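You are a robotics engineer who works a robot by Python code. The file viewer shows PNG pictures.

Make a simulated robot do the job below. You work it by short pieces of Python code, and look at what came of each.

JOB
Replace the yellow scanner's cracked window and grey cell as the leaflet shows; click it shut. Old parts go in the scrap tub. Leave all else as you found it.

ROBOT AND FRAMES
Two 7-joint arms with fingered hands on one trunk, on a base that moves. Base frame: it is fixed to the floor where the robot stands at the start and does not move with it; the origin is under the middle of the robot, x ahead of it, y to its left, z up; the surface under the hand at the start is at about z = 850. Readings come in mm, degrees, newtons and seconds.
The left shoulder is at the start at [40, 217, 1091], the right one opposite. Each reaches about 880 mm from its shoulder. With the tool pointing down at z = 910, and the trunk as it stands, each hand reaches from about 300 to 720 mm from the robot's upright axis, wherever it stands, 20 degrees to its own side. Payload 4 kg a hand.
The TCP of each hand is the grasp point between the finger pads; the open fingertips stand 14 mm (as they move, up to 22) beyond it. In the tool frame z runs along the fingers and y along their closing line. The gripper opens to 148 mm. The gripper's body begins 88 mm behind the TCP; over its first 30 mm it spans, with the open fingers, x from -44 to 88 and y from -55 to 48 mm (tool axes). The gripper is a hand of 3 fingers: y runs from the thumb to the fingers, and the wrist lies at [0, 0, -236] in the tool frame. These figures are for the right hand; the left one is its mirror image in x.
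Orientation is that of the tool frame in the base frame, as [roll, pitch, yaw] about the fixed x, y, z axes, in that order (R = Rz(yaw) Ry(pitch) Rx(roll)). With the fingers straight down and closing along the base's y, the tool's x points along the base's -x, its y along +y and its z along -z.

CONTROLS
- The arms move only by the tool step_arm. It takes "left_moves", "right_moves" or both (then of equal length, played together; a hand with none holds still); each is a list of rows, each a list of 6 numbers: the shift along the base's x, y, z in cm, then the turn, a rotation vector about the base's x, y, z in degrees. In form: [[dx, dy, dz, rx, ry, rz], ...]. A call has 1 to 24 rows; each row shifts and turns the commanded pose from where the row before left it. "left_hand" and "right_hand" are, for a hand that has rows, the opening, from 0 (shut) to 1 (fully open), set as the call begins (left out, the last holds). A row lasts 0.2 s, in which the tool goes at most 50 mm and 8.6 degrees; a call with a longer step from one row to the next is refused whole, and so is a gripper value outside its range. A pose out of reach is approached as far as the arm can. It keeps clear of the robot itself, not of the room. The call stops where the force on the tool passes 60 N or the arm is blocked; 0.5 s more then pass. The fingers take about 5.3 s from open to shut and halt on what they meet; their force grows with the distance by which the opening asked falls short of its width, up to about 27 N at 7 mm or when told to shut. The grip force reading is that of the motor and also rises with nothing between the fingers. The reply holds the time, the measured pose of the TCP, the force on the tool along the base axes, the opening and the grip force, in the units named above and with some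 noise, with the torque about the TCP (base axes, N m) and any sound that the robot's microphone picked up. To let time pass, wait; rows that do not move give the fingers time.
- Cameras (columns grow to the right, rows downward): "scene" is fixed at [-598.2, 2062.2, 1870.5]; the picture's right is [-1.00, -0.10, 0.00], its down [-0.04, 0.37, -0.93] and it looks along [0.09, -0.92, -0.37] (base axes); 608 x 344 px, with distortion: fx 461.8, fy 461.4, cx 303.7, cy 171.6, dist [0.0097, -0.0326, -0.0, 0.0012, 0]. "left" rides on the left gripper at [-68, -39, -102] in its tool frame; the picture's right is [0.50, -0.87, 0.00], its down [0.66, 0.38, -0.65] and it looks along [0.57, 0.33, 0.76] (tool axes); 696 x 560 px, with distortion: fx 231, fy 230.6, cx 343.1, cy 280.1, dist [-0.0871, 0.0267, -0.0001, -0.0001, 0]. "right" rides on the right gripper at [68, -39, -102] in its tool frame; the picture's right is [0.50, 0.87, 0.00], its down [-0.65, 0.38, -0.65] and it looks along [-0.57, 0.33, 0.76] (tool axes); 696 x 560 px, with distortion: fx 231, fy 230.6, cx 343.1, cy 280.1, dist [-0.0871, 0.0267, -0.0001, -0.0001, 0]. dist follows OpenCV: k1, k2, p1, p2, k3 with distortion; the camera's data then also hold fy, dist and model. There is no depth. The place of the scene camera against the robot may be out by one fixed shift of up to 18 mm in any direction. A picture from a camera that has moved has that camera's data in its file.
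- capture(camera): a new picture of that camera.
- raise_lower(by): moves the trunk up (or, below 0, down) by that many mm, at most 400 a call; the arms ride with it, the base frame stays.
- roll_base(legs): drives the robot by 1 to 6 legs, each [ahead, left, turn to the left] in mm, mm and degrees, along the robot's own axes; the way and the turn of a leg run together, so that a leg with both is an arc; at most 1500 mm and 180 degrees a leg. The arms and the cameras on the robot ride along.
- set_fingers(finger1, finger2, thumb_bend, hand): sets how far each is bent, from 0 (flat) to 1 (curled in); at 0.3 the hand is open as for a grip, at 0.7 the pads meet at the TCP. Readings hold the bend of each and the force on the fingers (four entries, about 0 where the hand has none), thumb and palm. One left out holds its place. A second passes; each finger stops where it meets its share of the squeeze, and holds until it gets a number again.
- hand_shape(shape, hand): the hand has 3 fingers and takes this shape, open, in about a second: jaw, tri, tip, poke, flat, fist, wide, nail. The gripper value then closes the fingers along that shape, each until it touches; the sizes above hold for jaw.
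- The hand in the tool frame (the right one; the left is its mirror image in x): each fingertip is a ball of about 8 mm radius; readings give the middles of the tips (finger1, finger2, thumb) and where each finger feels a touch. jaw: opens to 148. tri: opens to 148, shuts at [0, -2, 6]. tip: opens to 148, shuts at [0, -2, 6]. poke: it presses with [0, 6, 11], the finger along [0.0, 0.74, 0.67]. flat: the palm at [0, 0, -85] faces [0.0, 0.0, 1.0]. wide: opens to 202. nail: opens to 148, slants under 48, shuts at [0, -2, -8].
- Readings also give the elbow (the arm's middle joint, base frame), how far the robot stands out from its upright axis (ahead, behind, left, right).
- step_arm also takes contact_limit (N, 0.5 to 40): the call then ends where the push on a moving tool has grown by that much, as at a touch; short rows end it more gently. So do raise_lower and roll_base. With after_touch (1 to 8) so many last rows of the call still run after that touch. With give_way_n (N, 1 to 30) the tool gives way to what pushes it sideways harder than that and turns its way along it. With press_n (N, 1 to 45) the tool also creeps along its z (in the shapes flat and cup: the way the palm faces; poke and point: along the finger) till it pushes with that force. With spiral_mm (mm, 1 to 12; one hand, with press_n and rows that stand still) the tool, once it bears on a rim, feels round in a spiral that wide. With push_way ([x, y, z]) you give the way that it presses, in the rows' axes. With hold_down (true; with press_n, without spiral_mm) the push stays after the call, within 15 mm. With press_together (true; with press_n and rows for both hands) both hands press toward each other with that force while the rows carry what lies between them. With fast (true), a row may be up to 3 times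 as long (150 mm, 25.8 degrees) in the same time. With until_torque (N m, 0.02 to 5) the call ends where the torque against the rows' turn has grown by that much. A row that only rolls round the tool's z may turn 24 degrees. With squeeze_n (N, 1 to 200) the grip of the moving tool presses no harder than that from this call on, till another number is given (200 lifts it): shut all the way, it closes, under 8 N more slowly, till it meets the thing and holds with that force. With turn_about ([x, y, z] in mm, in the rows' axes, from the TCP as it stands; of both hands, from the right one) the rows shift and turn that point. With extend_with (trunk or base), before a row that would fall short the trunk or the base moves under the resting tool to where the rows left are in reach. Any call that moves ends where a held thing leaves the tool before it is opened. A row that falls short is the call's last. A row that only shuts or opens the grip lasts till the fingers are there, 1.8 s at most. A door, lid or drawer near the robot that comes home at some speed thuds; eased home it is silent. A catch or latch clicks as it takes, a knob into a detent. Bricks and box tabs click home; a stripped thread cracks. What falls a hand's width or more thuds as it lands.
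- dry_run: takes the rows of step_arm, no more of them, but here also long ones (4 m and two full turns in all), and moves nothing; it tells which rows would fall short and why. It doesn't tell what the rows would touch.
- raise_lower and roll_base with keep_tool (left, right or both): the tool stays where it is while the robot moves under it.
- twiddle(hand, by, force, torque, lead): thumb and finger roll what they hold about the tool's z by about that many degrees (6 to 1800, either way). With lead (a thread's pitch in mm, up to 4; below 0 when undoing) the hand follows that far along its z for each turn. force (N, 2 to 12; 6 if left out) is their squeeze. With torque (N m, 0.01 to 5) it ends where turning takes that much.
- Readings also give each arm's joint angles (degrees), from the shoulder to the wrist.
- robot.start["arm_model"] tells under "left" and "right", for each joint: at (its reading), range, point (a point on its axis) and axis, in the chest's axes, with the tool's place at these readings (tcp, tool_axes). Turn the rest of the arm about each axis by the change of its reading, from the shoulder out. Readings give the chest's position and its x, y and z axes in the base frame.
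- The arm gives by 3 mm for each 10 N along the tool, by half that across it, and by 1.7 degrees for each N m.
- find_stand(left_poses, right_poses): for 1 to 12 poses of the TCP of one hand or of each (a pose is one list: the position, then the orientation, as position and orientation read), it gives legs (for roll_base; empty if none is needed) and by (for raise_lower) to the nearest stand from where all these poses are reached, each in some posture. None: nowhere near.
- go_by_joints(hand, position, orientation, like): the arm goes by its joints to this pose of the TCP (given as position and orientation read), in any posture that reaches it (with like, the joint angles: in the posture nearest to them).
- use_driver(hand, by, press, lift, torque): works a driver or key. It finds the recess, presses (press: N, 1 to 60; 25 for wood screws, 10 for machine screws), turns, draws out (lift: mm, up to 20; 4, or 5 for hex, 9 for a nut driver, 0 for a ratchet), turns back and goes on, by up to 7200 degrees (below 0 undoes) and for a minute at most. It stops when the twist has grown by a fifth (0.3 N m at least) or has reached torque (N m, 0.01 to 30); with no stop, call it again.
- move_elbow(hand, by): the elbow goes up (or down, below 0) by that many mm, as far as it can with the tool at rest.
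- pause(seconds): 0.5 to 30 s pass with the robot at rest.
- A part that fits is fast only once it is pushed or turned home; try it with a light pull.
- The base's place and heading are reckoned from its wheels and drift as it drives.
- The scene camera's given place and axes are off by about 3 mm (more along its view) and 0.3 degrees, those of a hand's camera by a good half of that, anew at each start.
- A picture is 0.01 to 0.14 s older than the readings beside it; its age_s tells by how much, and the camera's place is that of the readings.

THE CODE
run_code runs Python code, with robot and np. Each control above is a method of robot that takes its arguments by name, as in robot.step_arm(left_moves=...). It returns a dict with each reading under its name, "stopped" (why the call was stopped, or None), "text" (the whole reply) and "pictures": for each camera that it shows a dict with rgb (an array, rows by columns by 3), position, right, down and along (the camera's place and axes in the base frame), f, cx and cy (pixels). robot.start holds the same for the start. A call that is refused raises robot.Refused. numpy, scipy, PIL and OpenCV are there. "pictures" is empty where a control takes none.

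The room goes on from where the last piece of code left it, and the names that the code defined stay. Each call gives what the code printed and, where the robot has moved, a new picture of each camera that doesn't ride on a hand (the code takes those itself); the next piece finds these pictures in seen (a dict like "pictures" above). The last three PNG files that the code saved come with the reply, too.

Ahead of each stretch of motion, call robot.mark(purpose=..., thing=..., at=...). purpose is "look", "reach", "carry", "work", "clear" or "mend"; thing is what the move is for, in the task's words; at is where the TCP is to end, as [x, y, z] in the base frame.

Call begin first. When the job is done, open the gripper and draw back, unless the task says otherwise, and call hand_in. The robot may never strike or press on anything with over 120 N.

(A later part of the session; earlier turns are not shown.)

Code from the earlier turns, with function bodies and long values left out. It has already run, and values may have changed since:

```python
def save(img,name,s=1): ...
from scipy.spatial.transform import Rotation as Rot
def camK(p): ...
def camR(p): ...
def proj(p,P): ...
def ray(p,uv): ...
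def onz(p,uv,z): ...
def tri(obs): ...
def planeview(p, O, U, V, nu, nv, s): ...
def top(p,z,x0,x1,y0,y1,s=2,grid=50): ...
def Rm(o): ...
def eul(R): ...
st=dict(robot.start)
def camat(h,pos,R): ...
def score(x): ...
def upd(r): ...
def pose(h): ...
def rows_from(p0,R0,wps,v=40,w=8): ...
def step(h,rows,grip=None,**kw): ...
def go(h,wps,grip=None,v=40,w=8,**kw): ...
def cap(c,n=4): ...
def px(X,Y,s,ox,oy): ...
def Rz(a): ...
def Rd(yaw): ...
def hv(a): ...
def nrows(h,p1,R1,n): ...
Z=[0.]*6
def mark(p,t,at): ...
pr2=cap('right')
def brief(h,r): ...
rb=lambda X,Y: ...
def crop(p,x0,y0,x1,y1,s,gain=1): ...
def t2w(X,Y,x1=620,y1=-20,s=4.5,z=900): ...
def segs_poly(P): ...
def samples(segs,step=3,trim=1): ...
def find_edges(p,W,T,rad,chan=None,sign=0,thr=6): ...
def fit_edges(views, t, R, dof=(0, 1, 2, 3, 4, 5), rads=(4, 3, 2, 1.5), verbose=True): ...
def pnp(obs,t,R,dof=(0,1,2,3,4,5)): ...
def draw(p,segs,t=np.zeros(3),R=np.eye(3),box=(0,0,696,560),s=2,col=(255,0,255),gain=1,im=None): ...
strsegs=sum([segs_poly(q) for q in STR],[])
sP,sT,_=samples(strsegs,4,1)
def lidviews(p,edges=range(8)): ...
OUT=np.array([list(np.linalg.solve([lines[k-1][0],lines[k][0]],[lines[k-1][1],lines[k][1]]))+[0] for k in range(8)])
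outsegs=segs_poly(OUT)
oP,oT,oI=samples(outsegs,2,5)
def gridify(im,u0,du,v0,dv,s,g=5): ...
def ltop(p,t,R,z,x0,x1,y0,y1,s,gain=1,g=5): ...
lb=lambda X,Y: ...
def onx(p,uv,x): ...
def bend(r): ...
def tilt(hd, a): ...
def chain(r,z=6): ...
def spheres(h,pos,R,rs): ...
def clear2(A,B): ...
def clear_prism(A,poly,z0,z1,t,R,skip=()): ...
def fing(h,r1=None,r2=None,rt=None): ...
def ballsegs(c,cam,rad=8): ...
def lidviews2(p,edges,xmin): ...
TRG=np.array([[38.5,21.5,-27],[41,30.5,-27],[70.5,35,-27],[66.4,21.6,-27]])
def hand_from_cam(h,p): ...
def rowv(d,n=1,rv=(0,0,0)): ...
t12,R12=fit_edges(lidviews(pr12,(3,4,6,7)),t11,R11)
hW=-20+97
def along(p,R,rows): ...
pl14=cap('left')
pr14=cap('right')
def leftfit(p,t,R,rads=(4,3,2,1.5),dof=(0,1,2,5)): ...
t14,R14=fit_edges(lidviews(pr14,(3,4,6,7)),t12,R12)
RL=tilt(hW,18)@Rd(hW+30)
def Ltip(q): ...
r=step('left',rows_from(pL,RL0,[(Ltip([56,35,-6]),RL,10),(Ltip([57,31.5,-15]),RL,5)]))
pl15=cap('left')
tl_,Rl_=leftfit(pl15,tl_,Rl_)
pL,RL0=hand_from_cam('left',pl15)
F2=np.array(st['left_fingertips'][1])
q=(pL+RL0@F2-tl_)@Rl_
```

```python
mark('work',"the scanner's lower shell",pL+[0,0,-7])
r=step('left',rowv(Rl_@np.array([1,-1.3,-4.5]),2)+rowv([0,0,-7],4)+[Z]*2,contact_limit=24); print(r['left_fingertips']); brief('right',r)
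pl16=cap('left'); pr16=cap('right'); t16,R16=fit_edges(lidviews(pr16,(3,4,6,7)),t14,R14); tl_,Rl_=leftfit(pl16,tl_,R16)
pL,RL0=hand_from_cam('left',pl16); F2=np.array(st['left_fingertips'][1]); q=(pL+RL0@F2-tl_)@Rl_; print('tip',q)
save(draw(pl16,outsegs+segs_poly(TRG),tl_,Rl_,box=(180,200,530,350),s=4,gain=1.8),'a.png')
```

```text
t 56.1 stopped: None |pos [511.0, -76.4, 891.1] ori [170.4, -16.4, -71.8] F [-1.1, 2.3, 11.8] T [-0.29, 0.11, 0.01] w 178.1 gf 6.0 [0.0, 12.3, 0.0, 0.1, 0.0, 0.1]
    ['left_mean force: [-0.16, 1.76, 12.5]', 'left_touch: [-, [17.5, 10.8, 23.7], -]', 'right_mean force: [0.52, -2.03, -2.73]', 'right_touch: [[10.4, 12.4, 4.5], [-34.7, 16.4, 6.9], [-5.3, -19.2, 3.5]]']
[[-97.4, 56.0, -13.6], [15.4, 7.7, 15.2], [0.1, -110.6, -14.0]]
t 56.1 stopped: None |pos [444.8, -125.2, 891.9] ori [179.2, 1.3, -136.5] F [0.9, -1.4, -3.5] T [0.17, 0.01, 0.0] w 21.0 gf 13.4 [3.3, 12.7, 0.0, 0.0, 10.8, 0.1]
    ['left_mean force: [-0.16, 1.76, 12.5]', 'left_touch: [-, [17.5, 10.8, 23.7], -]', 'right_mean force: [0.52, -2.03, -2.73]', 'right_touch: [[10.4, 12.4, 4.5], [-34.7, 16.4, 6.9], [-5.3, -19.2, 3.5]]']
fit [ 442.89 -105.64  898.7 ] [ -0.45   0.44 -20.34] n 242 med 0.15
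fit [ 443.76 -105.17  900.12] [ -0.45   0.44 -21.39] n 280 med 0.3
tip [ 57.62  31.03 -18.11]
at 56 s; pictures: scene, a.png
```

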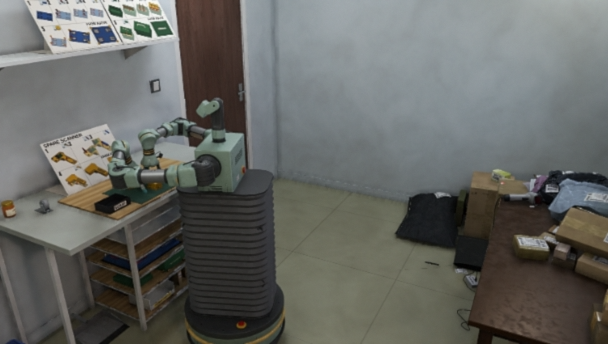

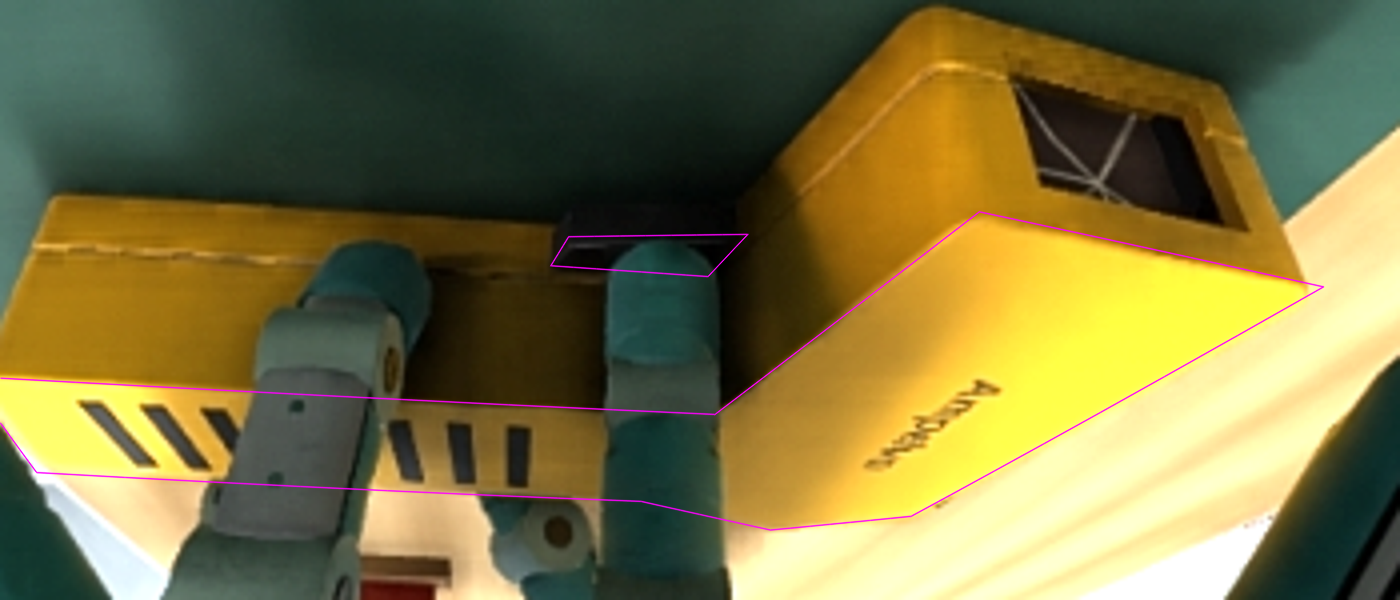

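```python
mark('work',"the scanner's top shell",pose('right')[0]+[0,0,6])
def both(lr,rr,**kw):
    n=max(len(lr),len(rr)); lr=lr+[Z]*(n-len(lr)); rr=rr+[Z]*(n-len(rr))
    r=upd(robot.step_arm(left_moves=lr,right_moves=rr,**kw))
    print('L',r['left_position'],r['left_orientation'],'F',r['left_force'],r['left_wrist_torque'],r['left_finger forces'],r['left_fingertips']); brief('right',r); print('   Rtips',r['right_fingertips']); return r
r=both(rowv([0,0,-4],2),[Z]*2+rowv([0,0,6],5)+[Z]*2)
pl17=cap('left'); pr17=cap('right'); t17,R17=fit_edges(lidviews(pr17,(3,4,6,7)),t16+[0,0,3],R16)
save(crop(pl17,150,170,550,350,3,1.6),'a.png'); save(crop(pr17,120,190,470,370,4,1.5),'b.png')
```

```text
L [511.7, -76.1, 890.0] [170.3, -16.9, -71.6] F [0.6, 3.2, 18.8] [-0.43, 0.1, 0.02] [0.0, 18.0, 0.0, 0.0, 0.1, 0.0] [[-97.4, 56.0, -13.6], [15.0, 9.6, 15.3], [0.1, -110.6, -14.0]]
t 58.7 stopped: None |pos [446.3, -126.2, 896.9] ori [179.5, 1.1, -136.3] F [0.3, 0.8, -0.3] T [0.01, 0.05, 0.01] w 20.5 gf 13.6 [3.3, 13.6, 0.0, 0.0, 10.0, 0.0]
    ['left_mean force: [0.82, 3.36, 17.88]', 'left_touch: [-, [16.5, 12.1, 23.2], -]', 'right_mean force: [0.13, -0.53, -0.62]', 'right_touch: [[9.3, 12.7, 4.3], [-35.3, 16.4, 6.9], [-4.7, -18.8, 3.8]]', 'heard: pop']
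   Rtips [[15.6, 10.0, 4.1], [-40.4, 17.3, 7.5], [-0.4, -21.6, 3.8]]
fit [ 443.57 -103.6   904.59] [ -2.82  -0.12 -20.52] n 242 med 0.17
at 59 s; pictures: scene, a.png, b.png
```

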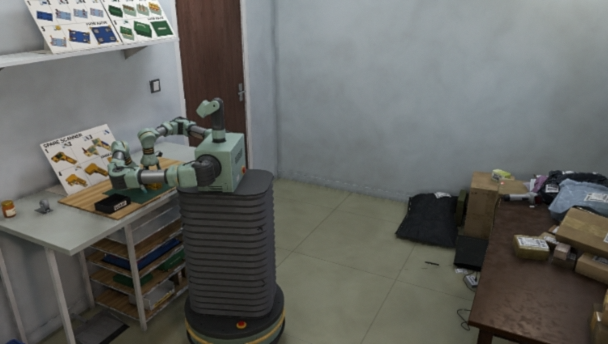

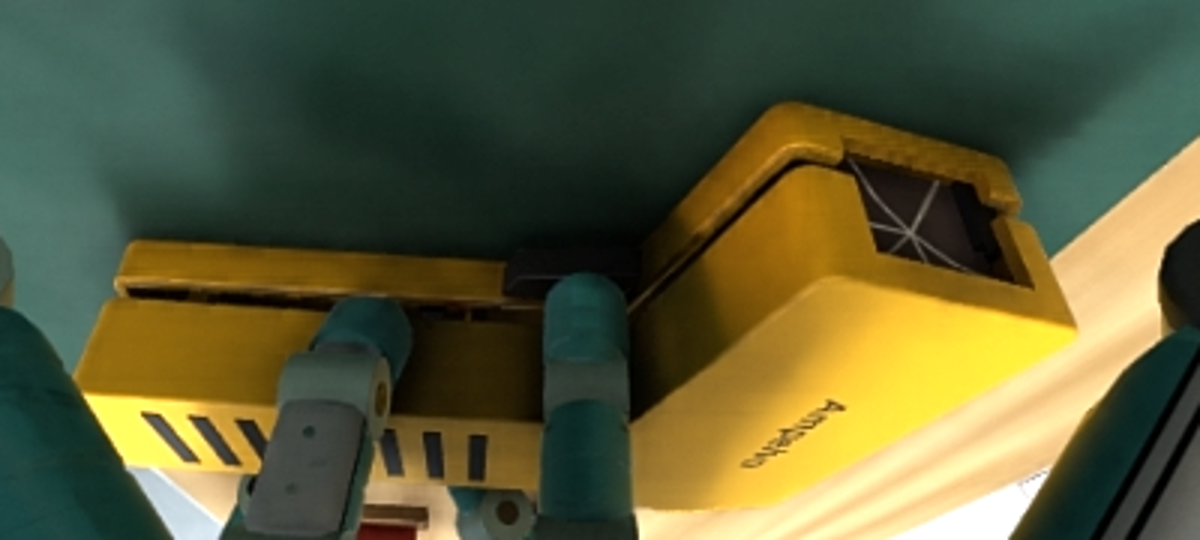

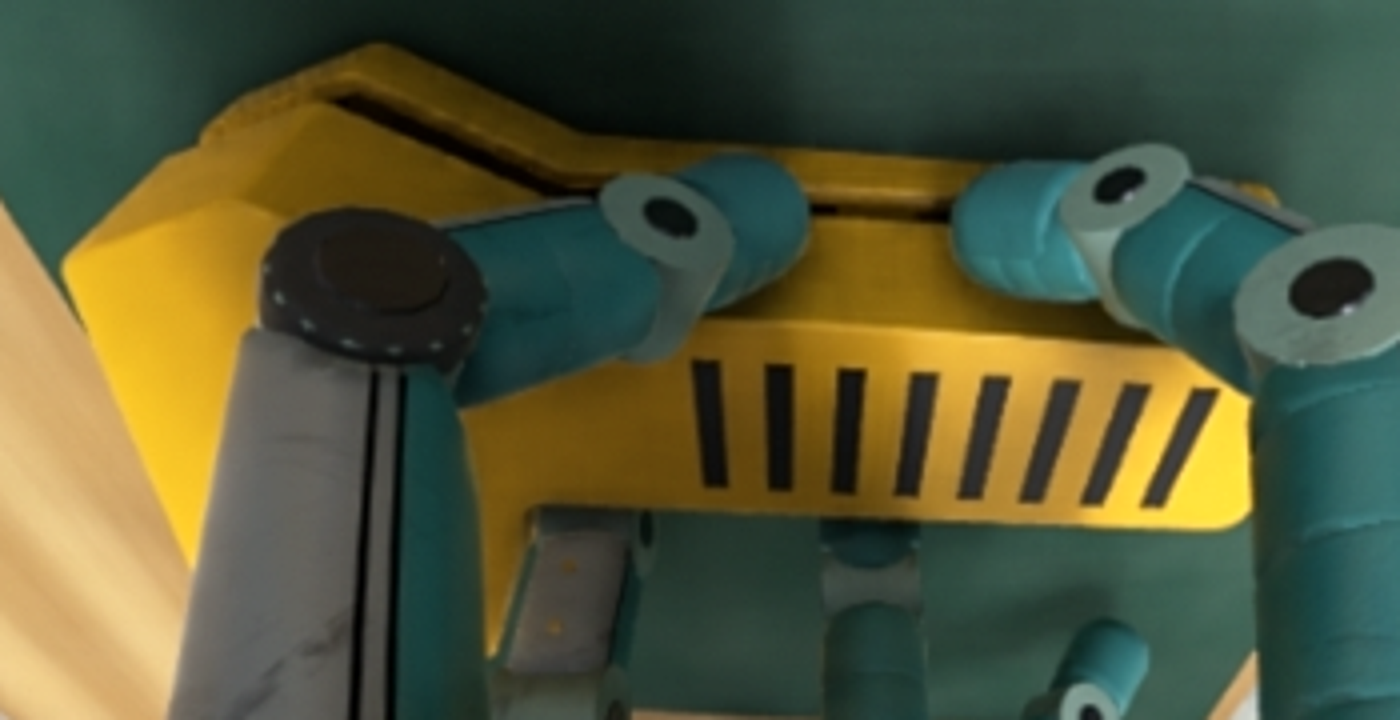

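```python
B0=np.array([443,-105.3,899.]);RB=Rz(-20.7)
for n,p_,uv in(('board fr',pr2,(137,210)),('board edge',pr2,(190,0)),('cell red',pr2,(353,113)),('cell blue',pr2,(402,164)),('leaf',pr2,(298,302))): print(n,(onz(p_,uv,862)-B0)@RB)
pL,RL0=hand_from_cam('left',pl17); pR,RR=hand_from_cam('right',pr17)
def spheres2(h,pos,R,chains):
    global chain
    old=chain; chain=lambda i:chains[i]
    try: return spheres(h,pos,R,[0,1,2])
    finally: chain=old
SPL=[(38,-86),(72,-50),(96,-28),(111,-14)]; STRT=[(38,-86),(28,-37),(22,-6),(18,15)]
A=spheres2('left',pL,RL0,[SPL,STRT,SPL])
for dz in(5,20,35,45): print(dz,clear_prism(A,OUT,-24+dz,dz,B0,RB,skip=range(32,48)),clear2(A,spheres('right',pR+[0,0,dz-5],RR,[20,44,22])))
```

```text
board fr [ 296.53 -380.15  -37.  ]
board edge [  97.77 -378.94  -37.  ]
cell red [  72.67 -250.11  -37.  ]
cell blue [  72.77 -185.69  -37.  ]
leaf [ 302.26 -154.89  -37.  ]
5 (np.float64(22.7), 31) (np.float64(14.4), np.int64(76), np.int64(84))
20 (np.float64(10.4), 31) (np.float64(9.8), np.int64(78), np.int64(29))
35 (np.float64(4.2), 31) (np.float64(3.2), np.int64(78), np.int64(31))
45 (np.float64(4.2), 31) (np.float64(-0.2), np.int64(78), np.int64(31))
at 59 s; pictures: none, as the robot has not moved
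```

```python
Rlev=Rot.from_rotvec(2.6*hv(-20.5),degrees=True).as_matrix()@RR
shift=RB@np.array([135,-300,0]); Pput=pR+shift; Pput[2]=879
rr=rows_from(pR,RR,[(pR+[0,0,7],Rlev,3.5),(pR+[0,0,33],Rlev,7)])
lr=[Z]+rowv([0,0,12],2)+rowv(hv(hW)*28+[0,0,32],3)
mark('carry',"the scanner's top shell",Pput)
r=both(lr,rr)
pl18=cap('left'); pr18=cap('right'); t18,R18=fit_edges(lidviews(pr18,(3,4,6,7)),t17+[0,0,33],Rz(-20.5))
save(pl18['rgb'],'a.png',2); save(pr18['rgb'],'b.png',2)
```

```text
L [517.0, -50.0, 924.5] [170.6, -15.8, -71.7] F [0.6, 0.3, 0.2] [0.0, -0.02, -0.01] [0.0, 0.0, 0.0, 0.1, 0.0, 0.1] [[-97.4, 56.0, -13.6], [16.0, 8.9, 14.5], [0.1, -110.6, -14.0]]
t 61.2 stopped: None |pos [445.9, -127.1, 931.6] ori [178.3, 3.5, -136.4] F [0.0, -0.3, -0.4] T [-0.01, 0.03, -0.01] w 20.5 gf 13.1 [3.3, 13.5, 0.1, 0.0, 10.1, 0.1]
    ['right_touch: [[9.9, 12.9, 5.2], [-34.9, 15.6, 7.2], [-5.0, -18.8, 3.9]]']
   Rtips [[15.6, 10.0, 4.1], [-40.4, 17.3, 7.5], [-0.4, -21.6, 3.8]]
fit [ 444.31 -103.23  939.64] [  0.11  -0.58 -21.11] n 233 med 0.14
at 61 s; pictures: scene, a.png, b.png
```

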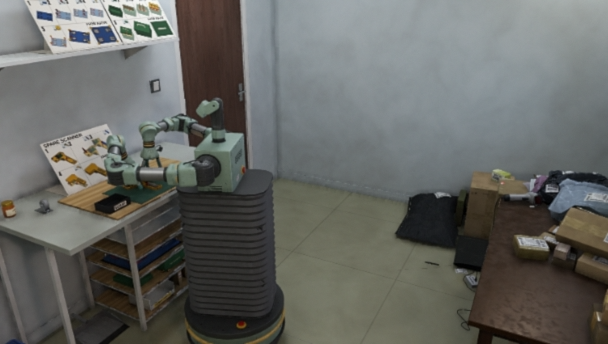

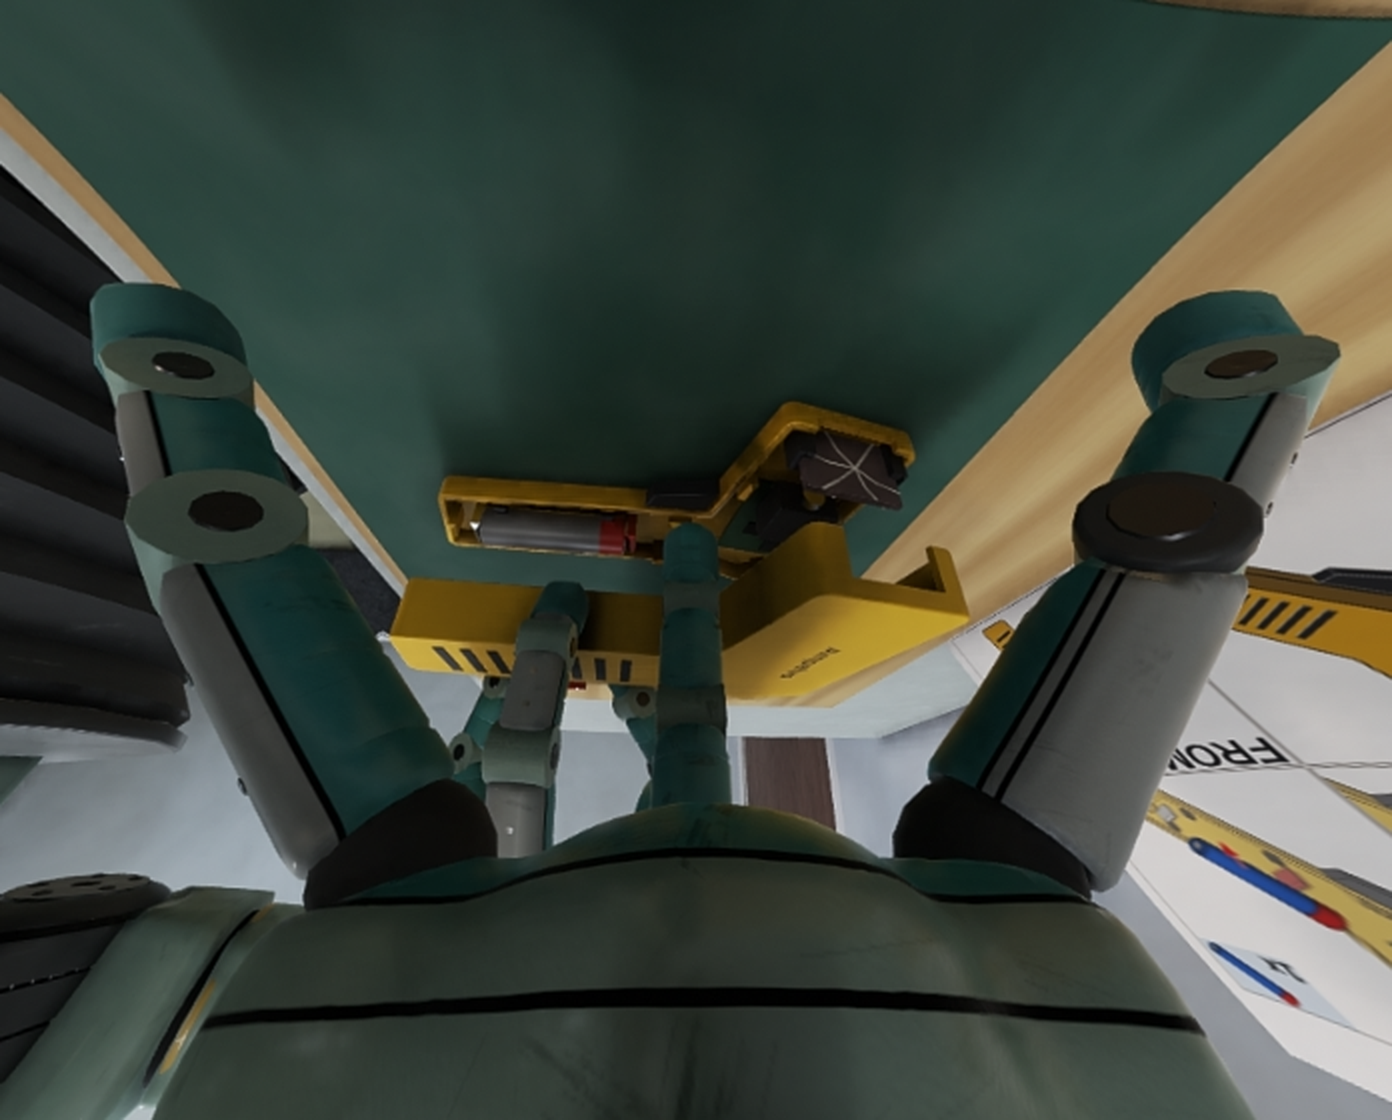

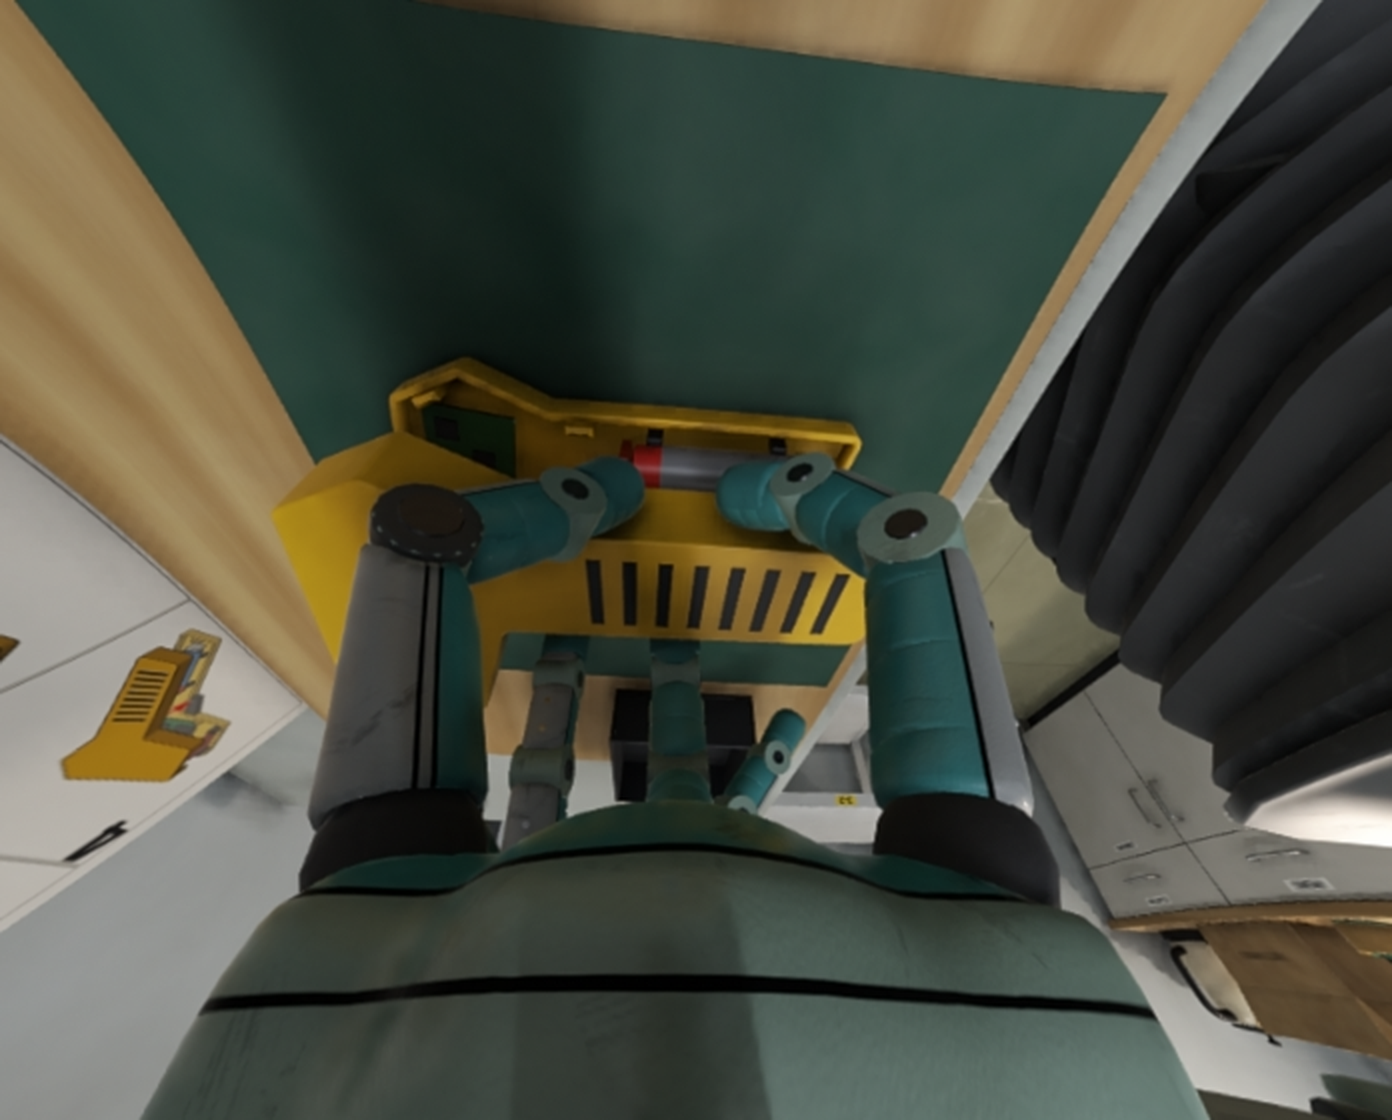

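```python
pR,RR=hand_from_cam('right',pr18)
Pput[2]=pR[2]-(t18[2]-24-862)
rr=rows_from(pR,RR,[(pR+RB@np.array([8,-40,6]),RR,20),(pR+RB@np.array([125,-265,2]),RR,40),(Pput+[0,0,8],RR,20)])
print(Pput,robot.dry_run(right_moves=rr+rowv([0,0,-10]))['text'])
r=step('right',rr)
r=step('right',rowv([0,0,-10],5),contact_limit=2.5)
pl19=cap('left',8); pr19=cap('right')
save(crop(pl19,200,180,480,310,5,1.6),'a.png'); save(pr19['rgb'],'b.png',2)
```

```text
[ 466.4  -454.12  877.43] every row is in reach
right fingertips at the last pose, as now bent (base frame): [[447.0, -459.0, 871.0], [482.0, -414.0, 871.0], [481.0, -471.0, 871.0]]
t 65.2 stopped: None |pos [464.4, -455.8, 885.6] ori [178.4, 3.7, -136.3] F [-0.5, 0.0, -0.2] T [-0.02, 0.02, -0.03] w 20.2 gf 13.6 [3.2, 13.4, 0.0, 0.0, 10.0, 0.0]
    ['right_touch: [[10.2, 12.9, 5.3], [-34.7, 16.6, 6.6], [-5.2, -18.3, 4.1]]']
t 66.6 stopped: None |pos [464.8, -455.6, 876.1] ori [178.4, 3.7, -136.3] F [-0.2, -0.5, 2.1] T [0.06, 0.02, 0.02] w 20.1 gf 13.6 [3.6, 13.4, 0.1, 0.1, 10.1, 0.1]
    ['right_touch: [[9.9, 11.7, 5.4], [-34.8, 15.7, 7.0], [-5.0, -19.0, 3.7]]']
at 67 s; pictures: scene, a.png, b.png
```

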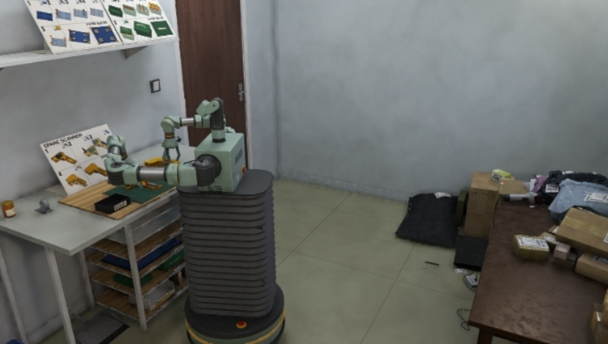

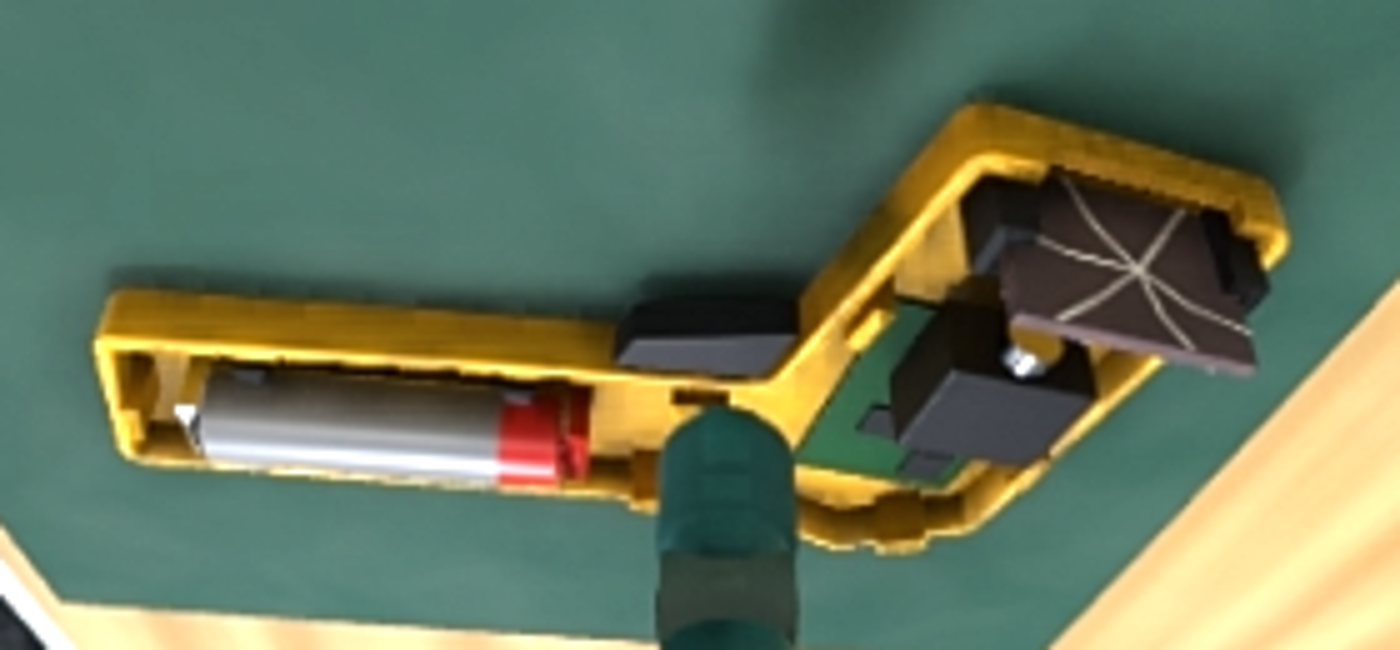

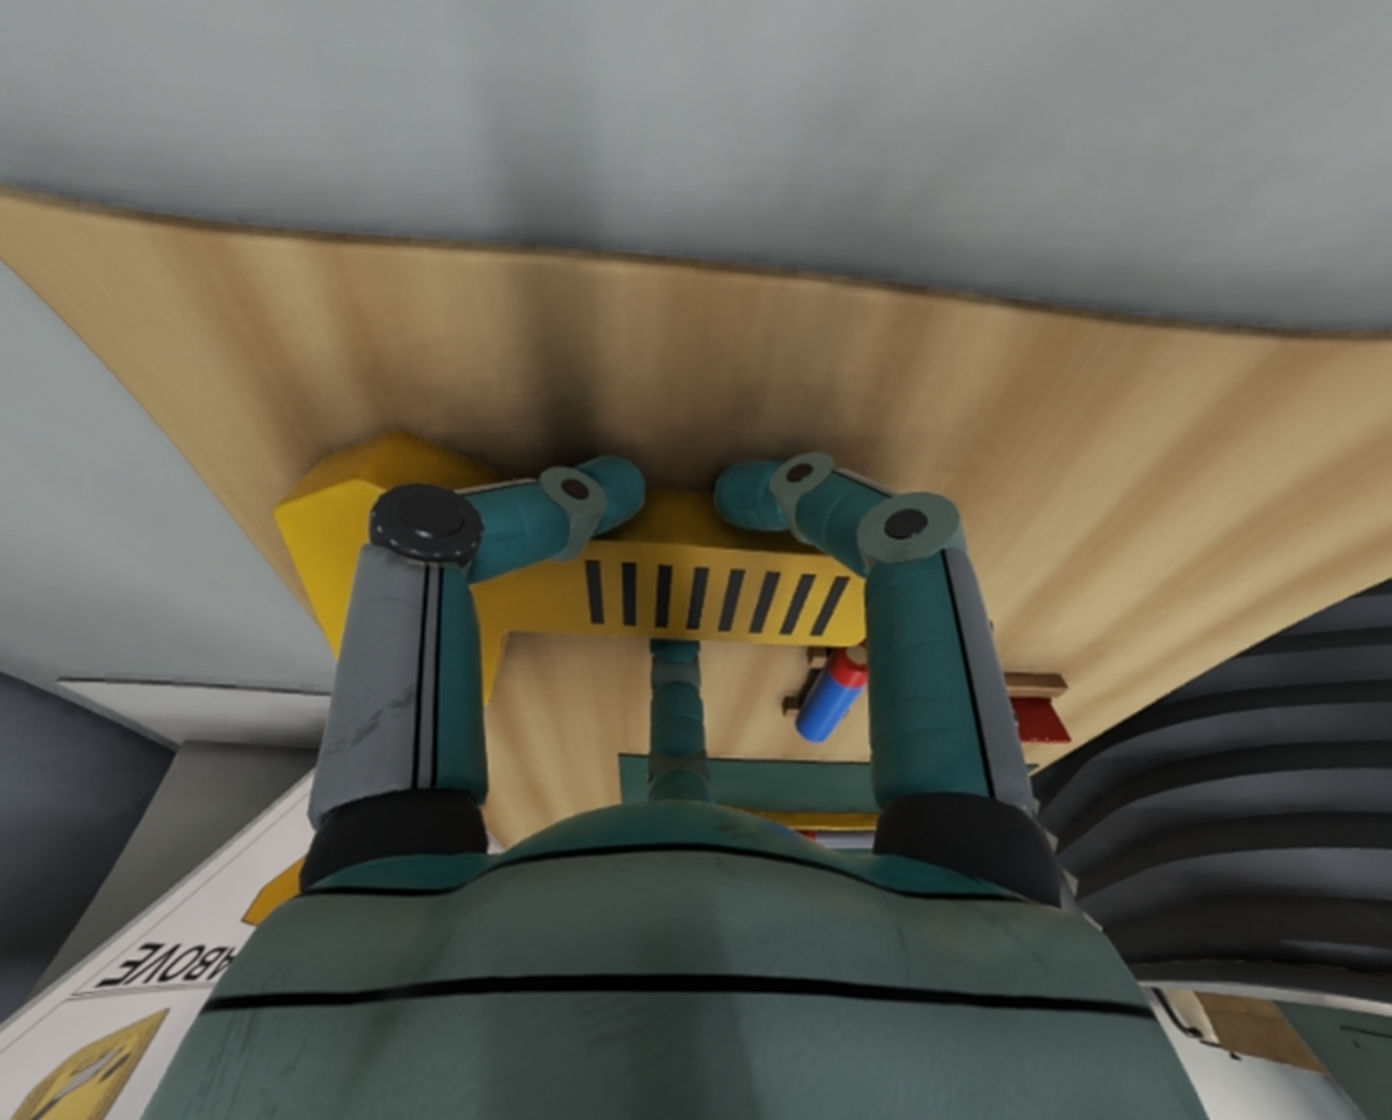

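```python
pR,RR=pose('right')
mark('clear',"the scanner's top shell",pR+[0,0,60])
r=step('right',[Z],grip=(51-8)/74)
print(r['right_fingertips'])
pr20=cap('right')
tLid,RLid=fit_edges(lidviews(pr20,(3,4,6,7)),t18+shift+[-1.5,-1.5,-54.5],Rz(-21),rads=(6,4,3,2,1.5))
save(draw(pr20,outsegs+strsegs,tLid,RLid),'c.png')
def baseviews(p,bot,rim,mask=None):
    mm=np.ones(len(oP),bool) if mask is None else mask(oP)
    mb=np.isin(oI,list(bot))&mm; mr=np.isin(oI,list(rim))&mm; V=[]
    if mb.any():V.append((p,oP[mb]-[0,0,36],oT[mb],dict(chan=[1,0,-.5],sign=1)))
    if mr.any():V.append((p,oP[mr]-[0,0,24],oT[mr],dict(chan=[1,0,-.5],sign=1,thr=4)))
    return V
tb19,Rb19=fit_edges(baseviews(pl19,(6,7,0),(0,1,2,4,5,6,7)),[443.5,-105,900],Rz(-21),dof=(0,1,2,5),rads=(3,2,1.5,1.5))
tb18,Rb18=fit_edges(baseviews(pr18,(2,3,4),(1,2,3,4,5),lambda P:P[:,1]<-5),[443,-105,898.7],Rz(-20.5),dof=(0,1,2,5),rads=(3,2,1.5,1.5))
basesegs=segs_poly(OUT-[0,0,24])+segs_poly(OUT-[0,0,36])
save(draw(pl19,basesegs,tb19,Rb19,box=(200,180,480,310),s=5,gain=1.6),'a.png')
save(draw(pr18,basesegs,tb18,Rb18,box=(180,165,450,270),s=5,gain=1.6),'b.png')
```

```text
t 68.8 stopped: None |pos [466.6, -455.1, 878.1] ori [178.4, 3.6, -136.1] F [3.5, -0.1, 5.4] T [-0.08, 0.2, 0.02] w 88.4 gf 0.1 [6.3, 0.0, 0.1, 0.0, 0.0, 0.0]
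    ['left_mean force: [-0.1, -0.07, -0.02]', 'right_mean force: [0.52, 0.13, 3.38]', 'right_touch: [[43.8, 19.8, 14.0], -, -]']
[[40.3, 23.0, 4.6], [-46.3, 26.9, 5.7], [0.2, -55.2, 6.0]]
fit [ 463.15 -437.51  885.05] [  4.04  -0.14 -15.65] n 109 med 0.17
fit [ 442.13 -105.33  899.67] [  0.     0.   -20.96] n 293 med 0.37
fit [ 444.14 -103.35  897.91] [  0.     0.   -20.68] n 168 med 0.48
at 69 s; pictures: scene, c.png, a.png, b.png
```

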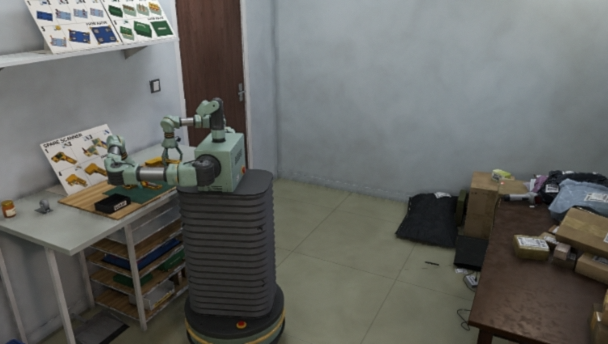

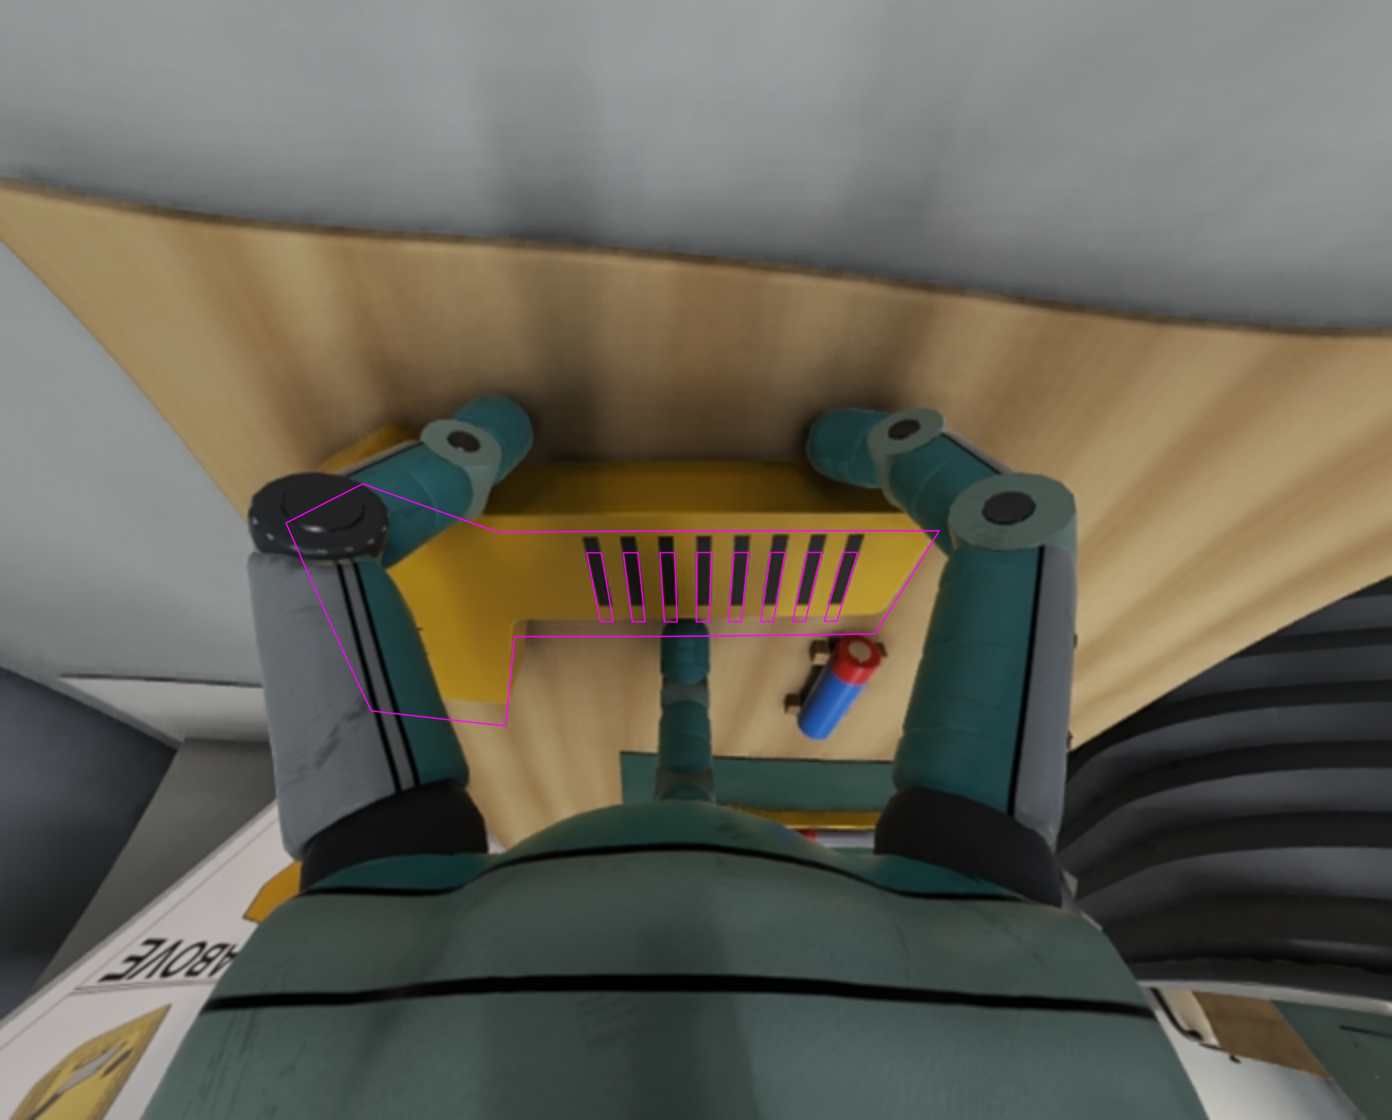

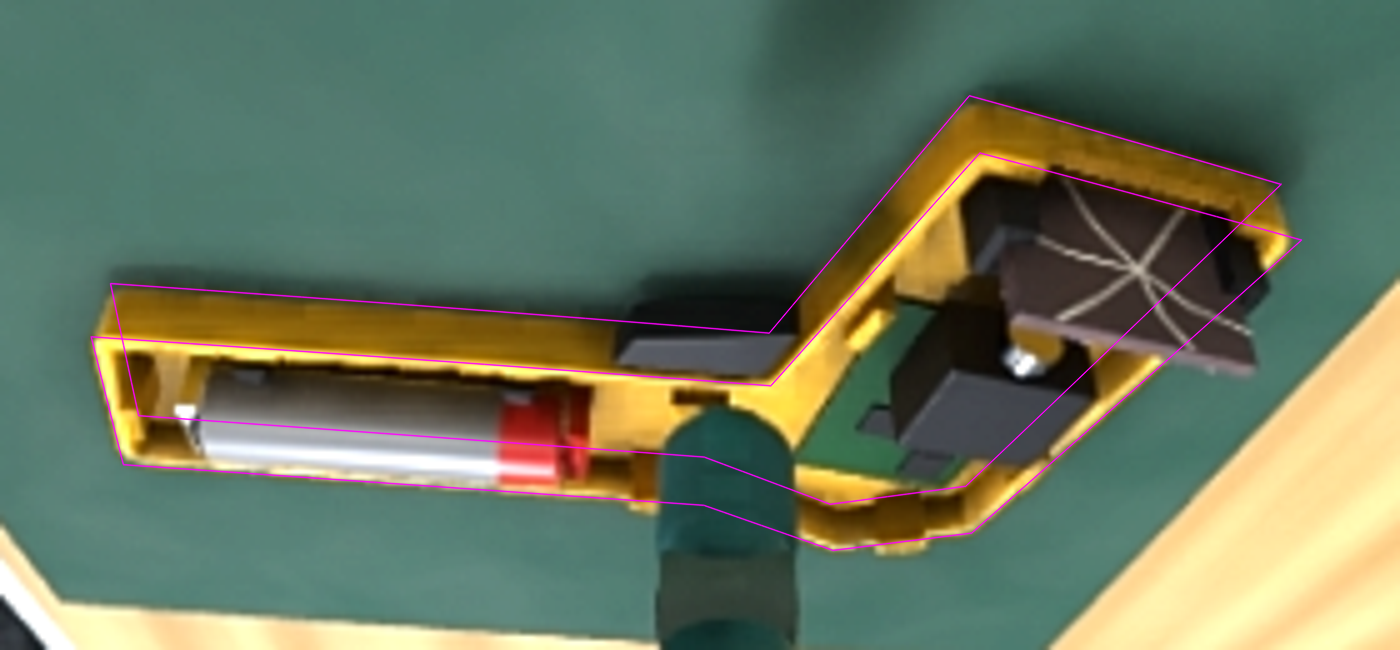

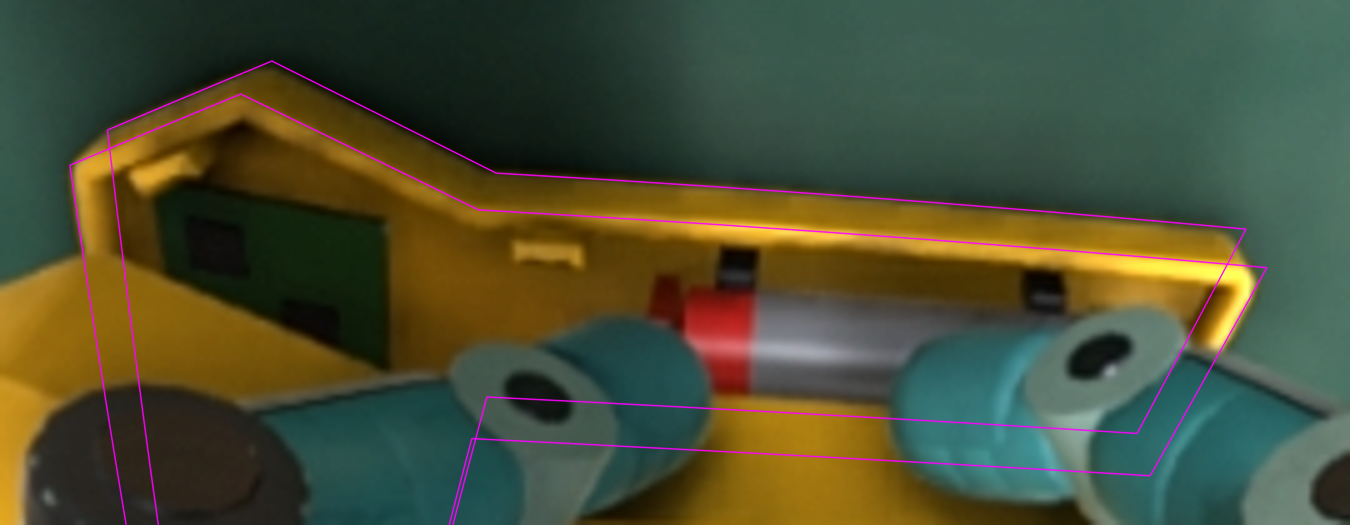

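```python
def local(p,t,R):
    q=dict(p); q['position']=(p['position']-t)@R
    for k_ in('right','down','along'): q[k_]=p[k_]@R
    return q
tLid,RLid=fit_edges(lidviews(pr20,(4,6,7)),[461.3,-444,885],Rz(-15.6),dof=(0,1,2,5),rads=(4,3,2,1.5))
q19=local(pl19,tb19,Rb19); q18=local(pr18,tb18,Rb18)
a=lambda X,Y:px(X,Y,5,200,180); b=lambda X,Y:px(X,Y,5,180,165)
def onplane(p,uv,P0,n):
    d=ray(p,uv); return p['position']+d*((np.array(P0)-p['position'])@n)/(d@n)
ey=np.array([0,1.,0])
for q,uv in((q19,a(500,484)),(q19,a(230,460)),(q18,b(750,291)),(q18,b(950,305))):
    d=ray(q,uv); d2=d[1:]/np.linalg.norm(d[1:]); X=onplane(q,uv,[0,0,0],ey); print(X,'zc(r=9)',X[2]+np.array([-9,9])/abs(d2[0]))
print('cell ends',[onplane(q19,a(*u),[0,3,0],ey) for u in((203,425),(498,450),(556,455),(588,455),(178,412))])
nW=hv(81); 
for off in(6,8,10): print(off,[onplane(q19,a(*u),OUT[0]-off*nW,nW) for u in((1010,314),(1258,367),(1035,238),(1255,285))])
print('pcb',[onz(q18,b(*u),-31) for u in((388,217),(388,365))],[onz(q19,a(*u),-31) for u in((797,462),(905,297))])
for z in(-18,-14,-10): print('eng',z,[onz(q19,a(*u),z) for u in((948,372),(1093,400),(1035,465),(897,440))])
```

```text
fit [ 461.35 -443.85  884.36] [  0.     0.   -14.87] n 249 med 0.16
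[ 19.57   0.   -12.62] zc(r=9) [-23.15  -2.09]
[-29.33   0.   -13.62] zc(r=9) [-24.18  -3.07]
[ 20.44   0.   -41.44] zc(r=9) [-58.9  -23.98]
[-13.75   0.   -41.54] zc(r=9) [-59.02 -24.07]
cell ends [array([-34.64,   3.  , -18.81]), array([ 18.75,   3.  , -18.08]), array([ 29.4 ,   3.  , -17.92]), array([ 35.27,   3.  , -18.45]), array([-39.69,   3.  , -21.23])]
6 [array([89.1 , 72.28, -0.8 ]), array([129.19,  65.93,  -1.34]), array([ 95.45,  71.28, -16.45]), array([133.67,  65.23, -18.14])]
8 [array([90.19, 70.09, -2.77]), array([131.07,  63.61,  -3.32]), array([ 96.66,  69.06, -18.72]), array([135.63,  62.89, -20.45])]
10 [array([91.27, 67.89, -4.73]), array([132.94,  61.29,  -5.3 ]), array([ 97.86,  66.85, -21.  ]), array([137.59,  60.55, -22.76])]
pcb [array([ 76.14, -15.35, -31.  ]), array([ 81.01,  12.4 , -31.  ])] [array([ 78.38, -13.03, -31.  ]), array([ 86.42,  40.2 , -31.  ])]
eng -18 [array([ 93.48,  37.3 , -18.  ]), array([120.97,  33.28, -18.  ]), array([118.64,  11.89, -18.  ]), array([ 90.5 ,  16.39, -18.  ])]
eng -14 [array([ 91.46,  42.3 , -14.  ]), array([118.01,  38.43, -14.  ]), array([115.76,  17.76, -14.  ]), array([ 88.57,  22.11, -14.  ])]
eng -10 [array([ 89.43,  47.31, -10.  ]), array([115.04,  43.57, -10.  ]), array([112.87,  23.64, -10.  ]), array([ 86.65,  27.83, -10.  ])]
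at 69 s; pictures: none, as the robot has not moved
```

```python
POKE=[(38,-86),(37,-37),(17,-10),(0,5.5)]; CRL=[(38,-86),(68,-48),(41,-24),(18,-33)]
tbR=np.array([443.6,-104.6,898.5]); tbL=np.array([443,-105,900.]); RB=Rz(-20.8)
WC=np.array([110.8,65.5,0]); 
PW=tbL+RB@(WC-3.2*nW+[0,0,-3]); RW=Rd(-20.8+81+90)
PC=tbL+RB@np.array([-2.5,-5.2,-10]); RC=Rd(-20.8+180)
for T_ in ([70,6,-25],[72,0,-25],[68,8,-25]):
  for hs in(-60,-45,-30):
    for tl in (26,32):
        hw=-20.8+hs; Rh=tilt(hw,tl)@Rd(hw-90); Ph=tbR+RB@np.array(T_)-Rh@np.array([0,0,5.5])
        A=spheres2('right',Ph,Rh,[CRL,CRL,POKE])
        print(T_,hs,tl,'win',[float(clear2(A,spheres('left',PW+[0,0,dz],RW,[20]*3))[0]) for dz in(0,20,40)],'cell',[float(clear2(A,spheres('left',PC+[0,0,dz],RC,[28]*3))[0]) for dz in(0,20,40)],'low',(A[0][:48,2]-A[1][:48]).min().round(1)-899)
```

```text
[70, 6, -25] -60 26 win [-23.5, -26.4, -25.7] cell [1.8, -5.5, -11.8] low -17.0
[70, 6, -25] -60 32 win [-11.2, -14.3, -19.0] cell [8.2, 0.8, -4.8] low -20.299999999999955
[70, 6, -25] -45 26 win [-19.1, -14.2, -7.9] cell [11.4, 5.0, -0.7] low -17.0
[70, 6, -25] -45 32 win [-26.1, -24.3, -19.2] cell [18.3, 11.3, 6.1] low -20.299999999999955
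[70, 6, -25] -30 26 win [-16.0, -14.3, -5.3] cell [19.0, 13.4, 8.1] low -17.0
[70, 6, -25] -30 32 win [-18.6, -16.3, -15.3] cell [24.3, 21.0, 16.6] low -20.299999999999955
[72, 0, -25] -60 26 win [-17.7, -20.3, -23.9] cell [5.7, -1.8, -8.2] low -17.0
[72, 0, -25] -60 32 win [-5.8, -8.4, -13.0] cell [12.0, 4.5, -1.5] low -20.299999999999955
[72, 0, -25] -45 26 win [-23.1, -19.8, -13.6] cell [13.8, 6.9, 0.6] low -17.0
[72, 0, -25] -45 32 win [-24.5, -27.3, -25.2] cell [21.1, 14.1, 9.0] low -20.299999999999955
[72, 0, -25] -30 26 win [-20.0, -17.4, -7.0] cell [20.0, 15.2, 9.4] low -17.0
[72, 0, -25] -30 32 win [-18.1, -11.5, -13.0] cell [20.3, 21.4, 18.4] low -20.299999999999955
[68, 8, -25] -60 26 win [-25.8, -27.7, -23.2] cell [-0.5, -7.5, -13.9] low -17.0
[68, 8, -25] -60 32 win [-14.0, -16.7, -20.8] cell [5.8, -1.6, -6.9] low -20.299999999999955
[68, 8, -25] -45 26 win [-18.5, -16.4, -6.5] cell [9.6, 2.8, -2.9] low -17.0
[68, 8, -25] -45 32 win [-26.2, -22.2, -16.6] cell [16.2, 9.4, 4.0] low -20.299999999999955
[68, 8, -25] -30 26 win [-14.4, -11.9, -3.2] cell [16.9, 11.8, 6.6] low -17.0
[68, 8, -25] -30 32 win [-20.2, -16.7, -13.8] cell [25.0, 19.2, 14.7] low -20.299999999999955
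at 69 s; pictures: none, as the robot has not moved
```

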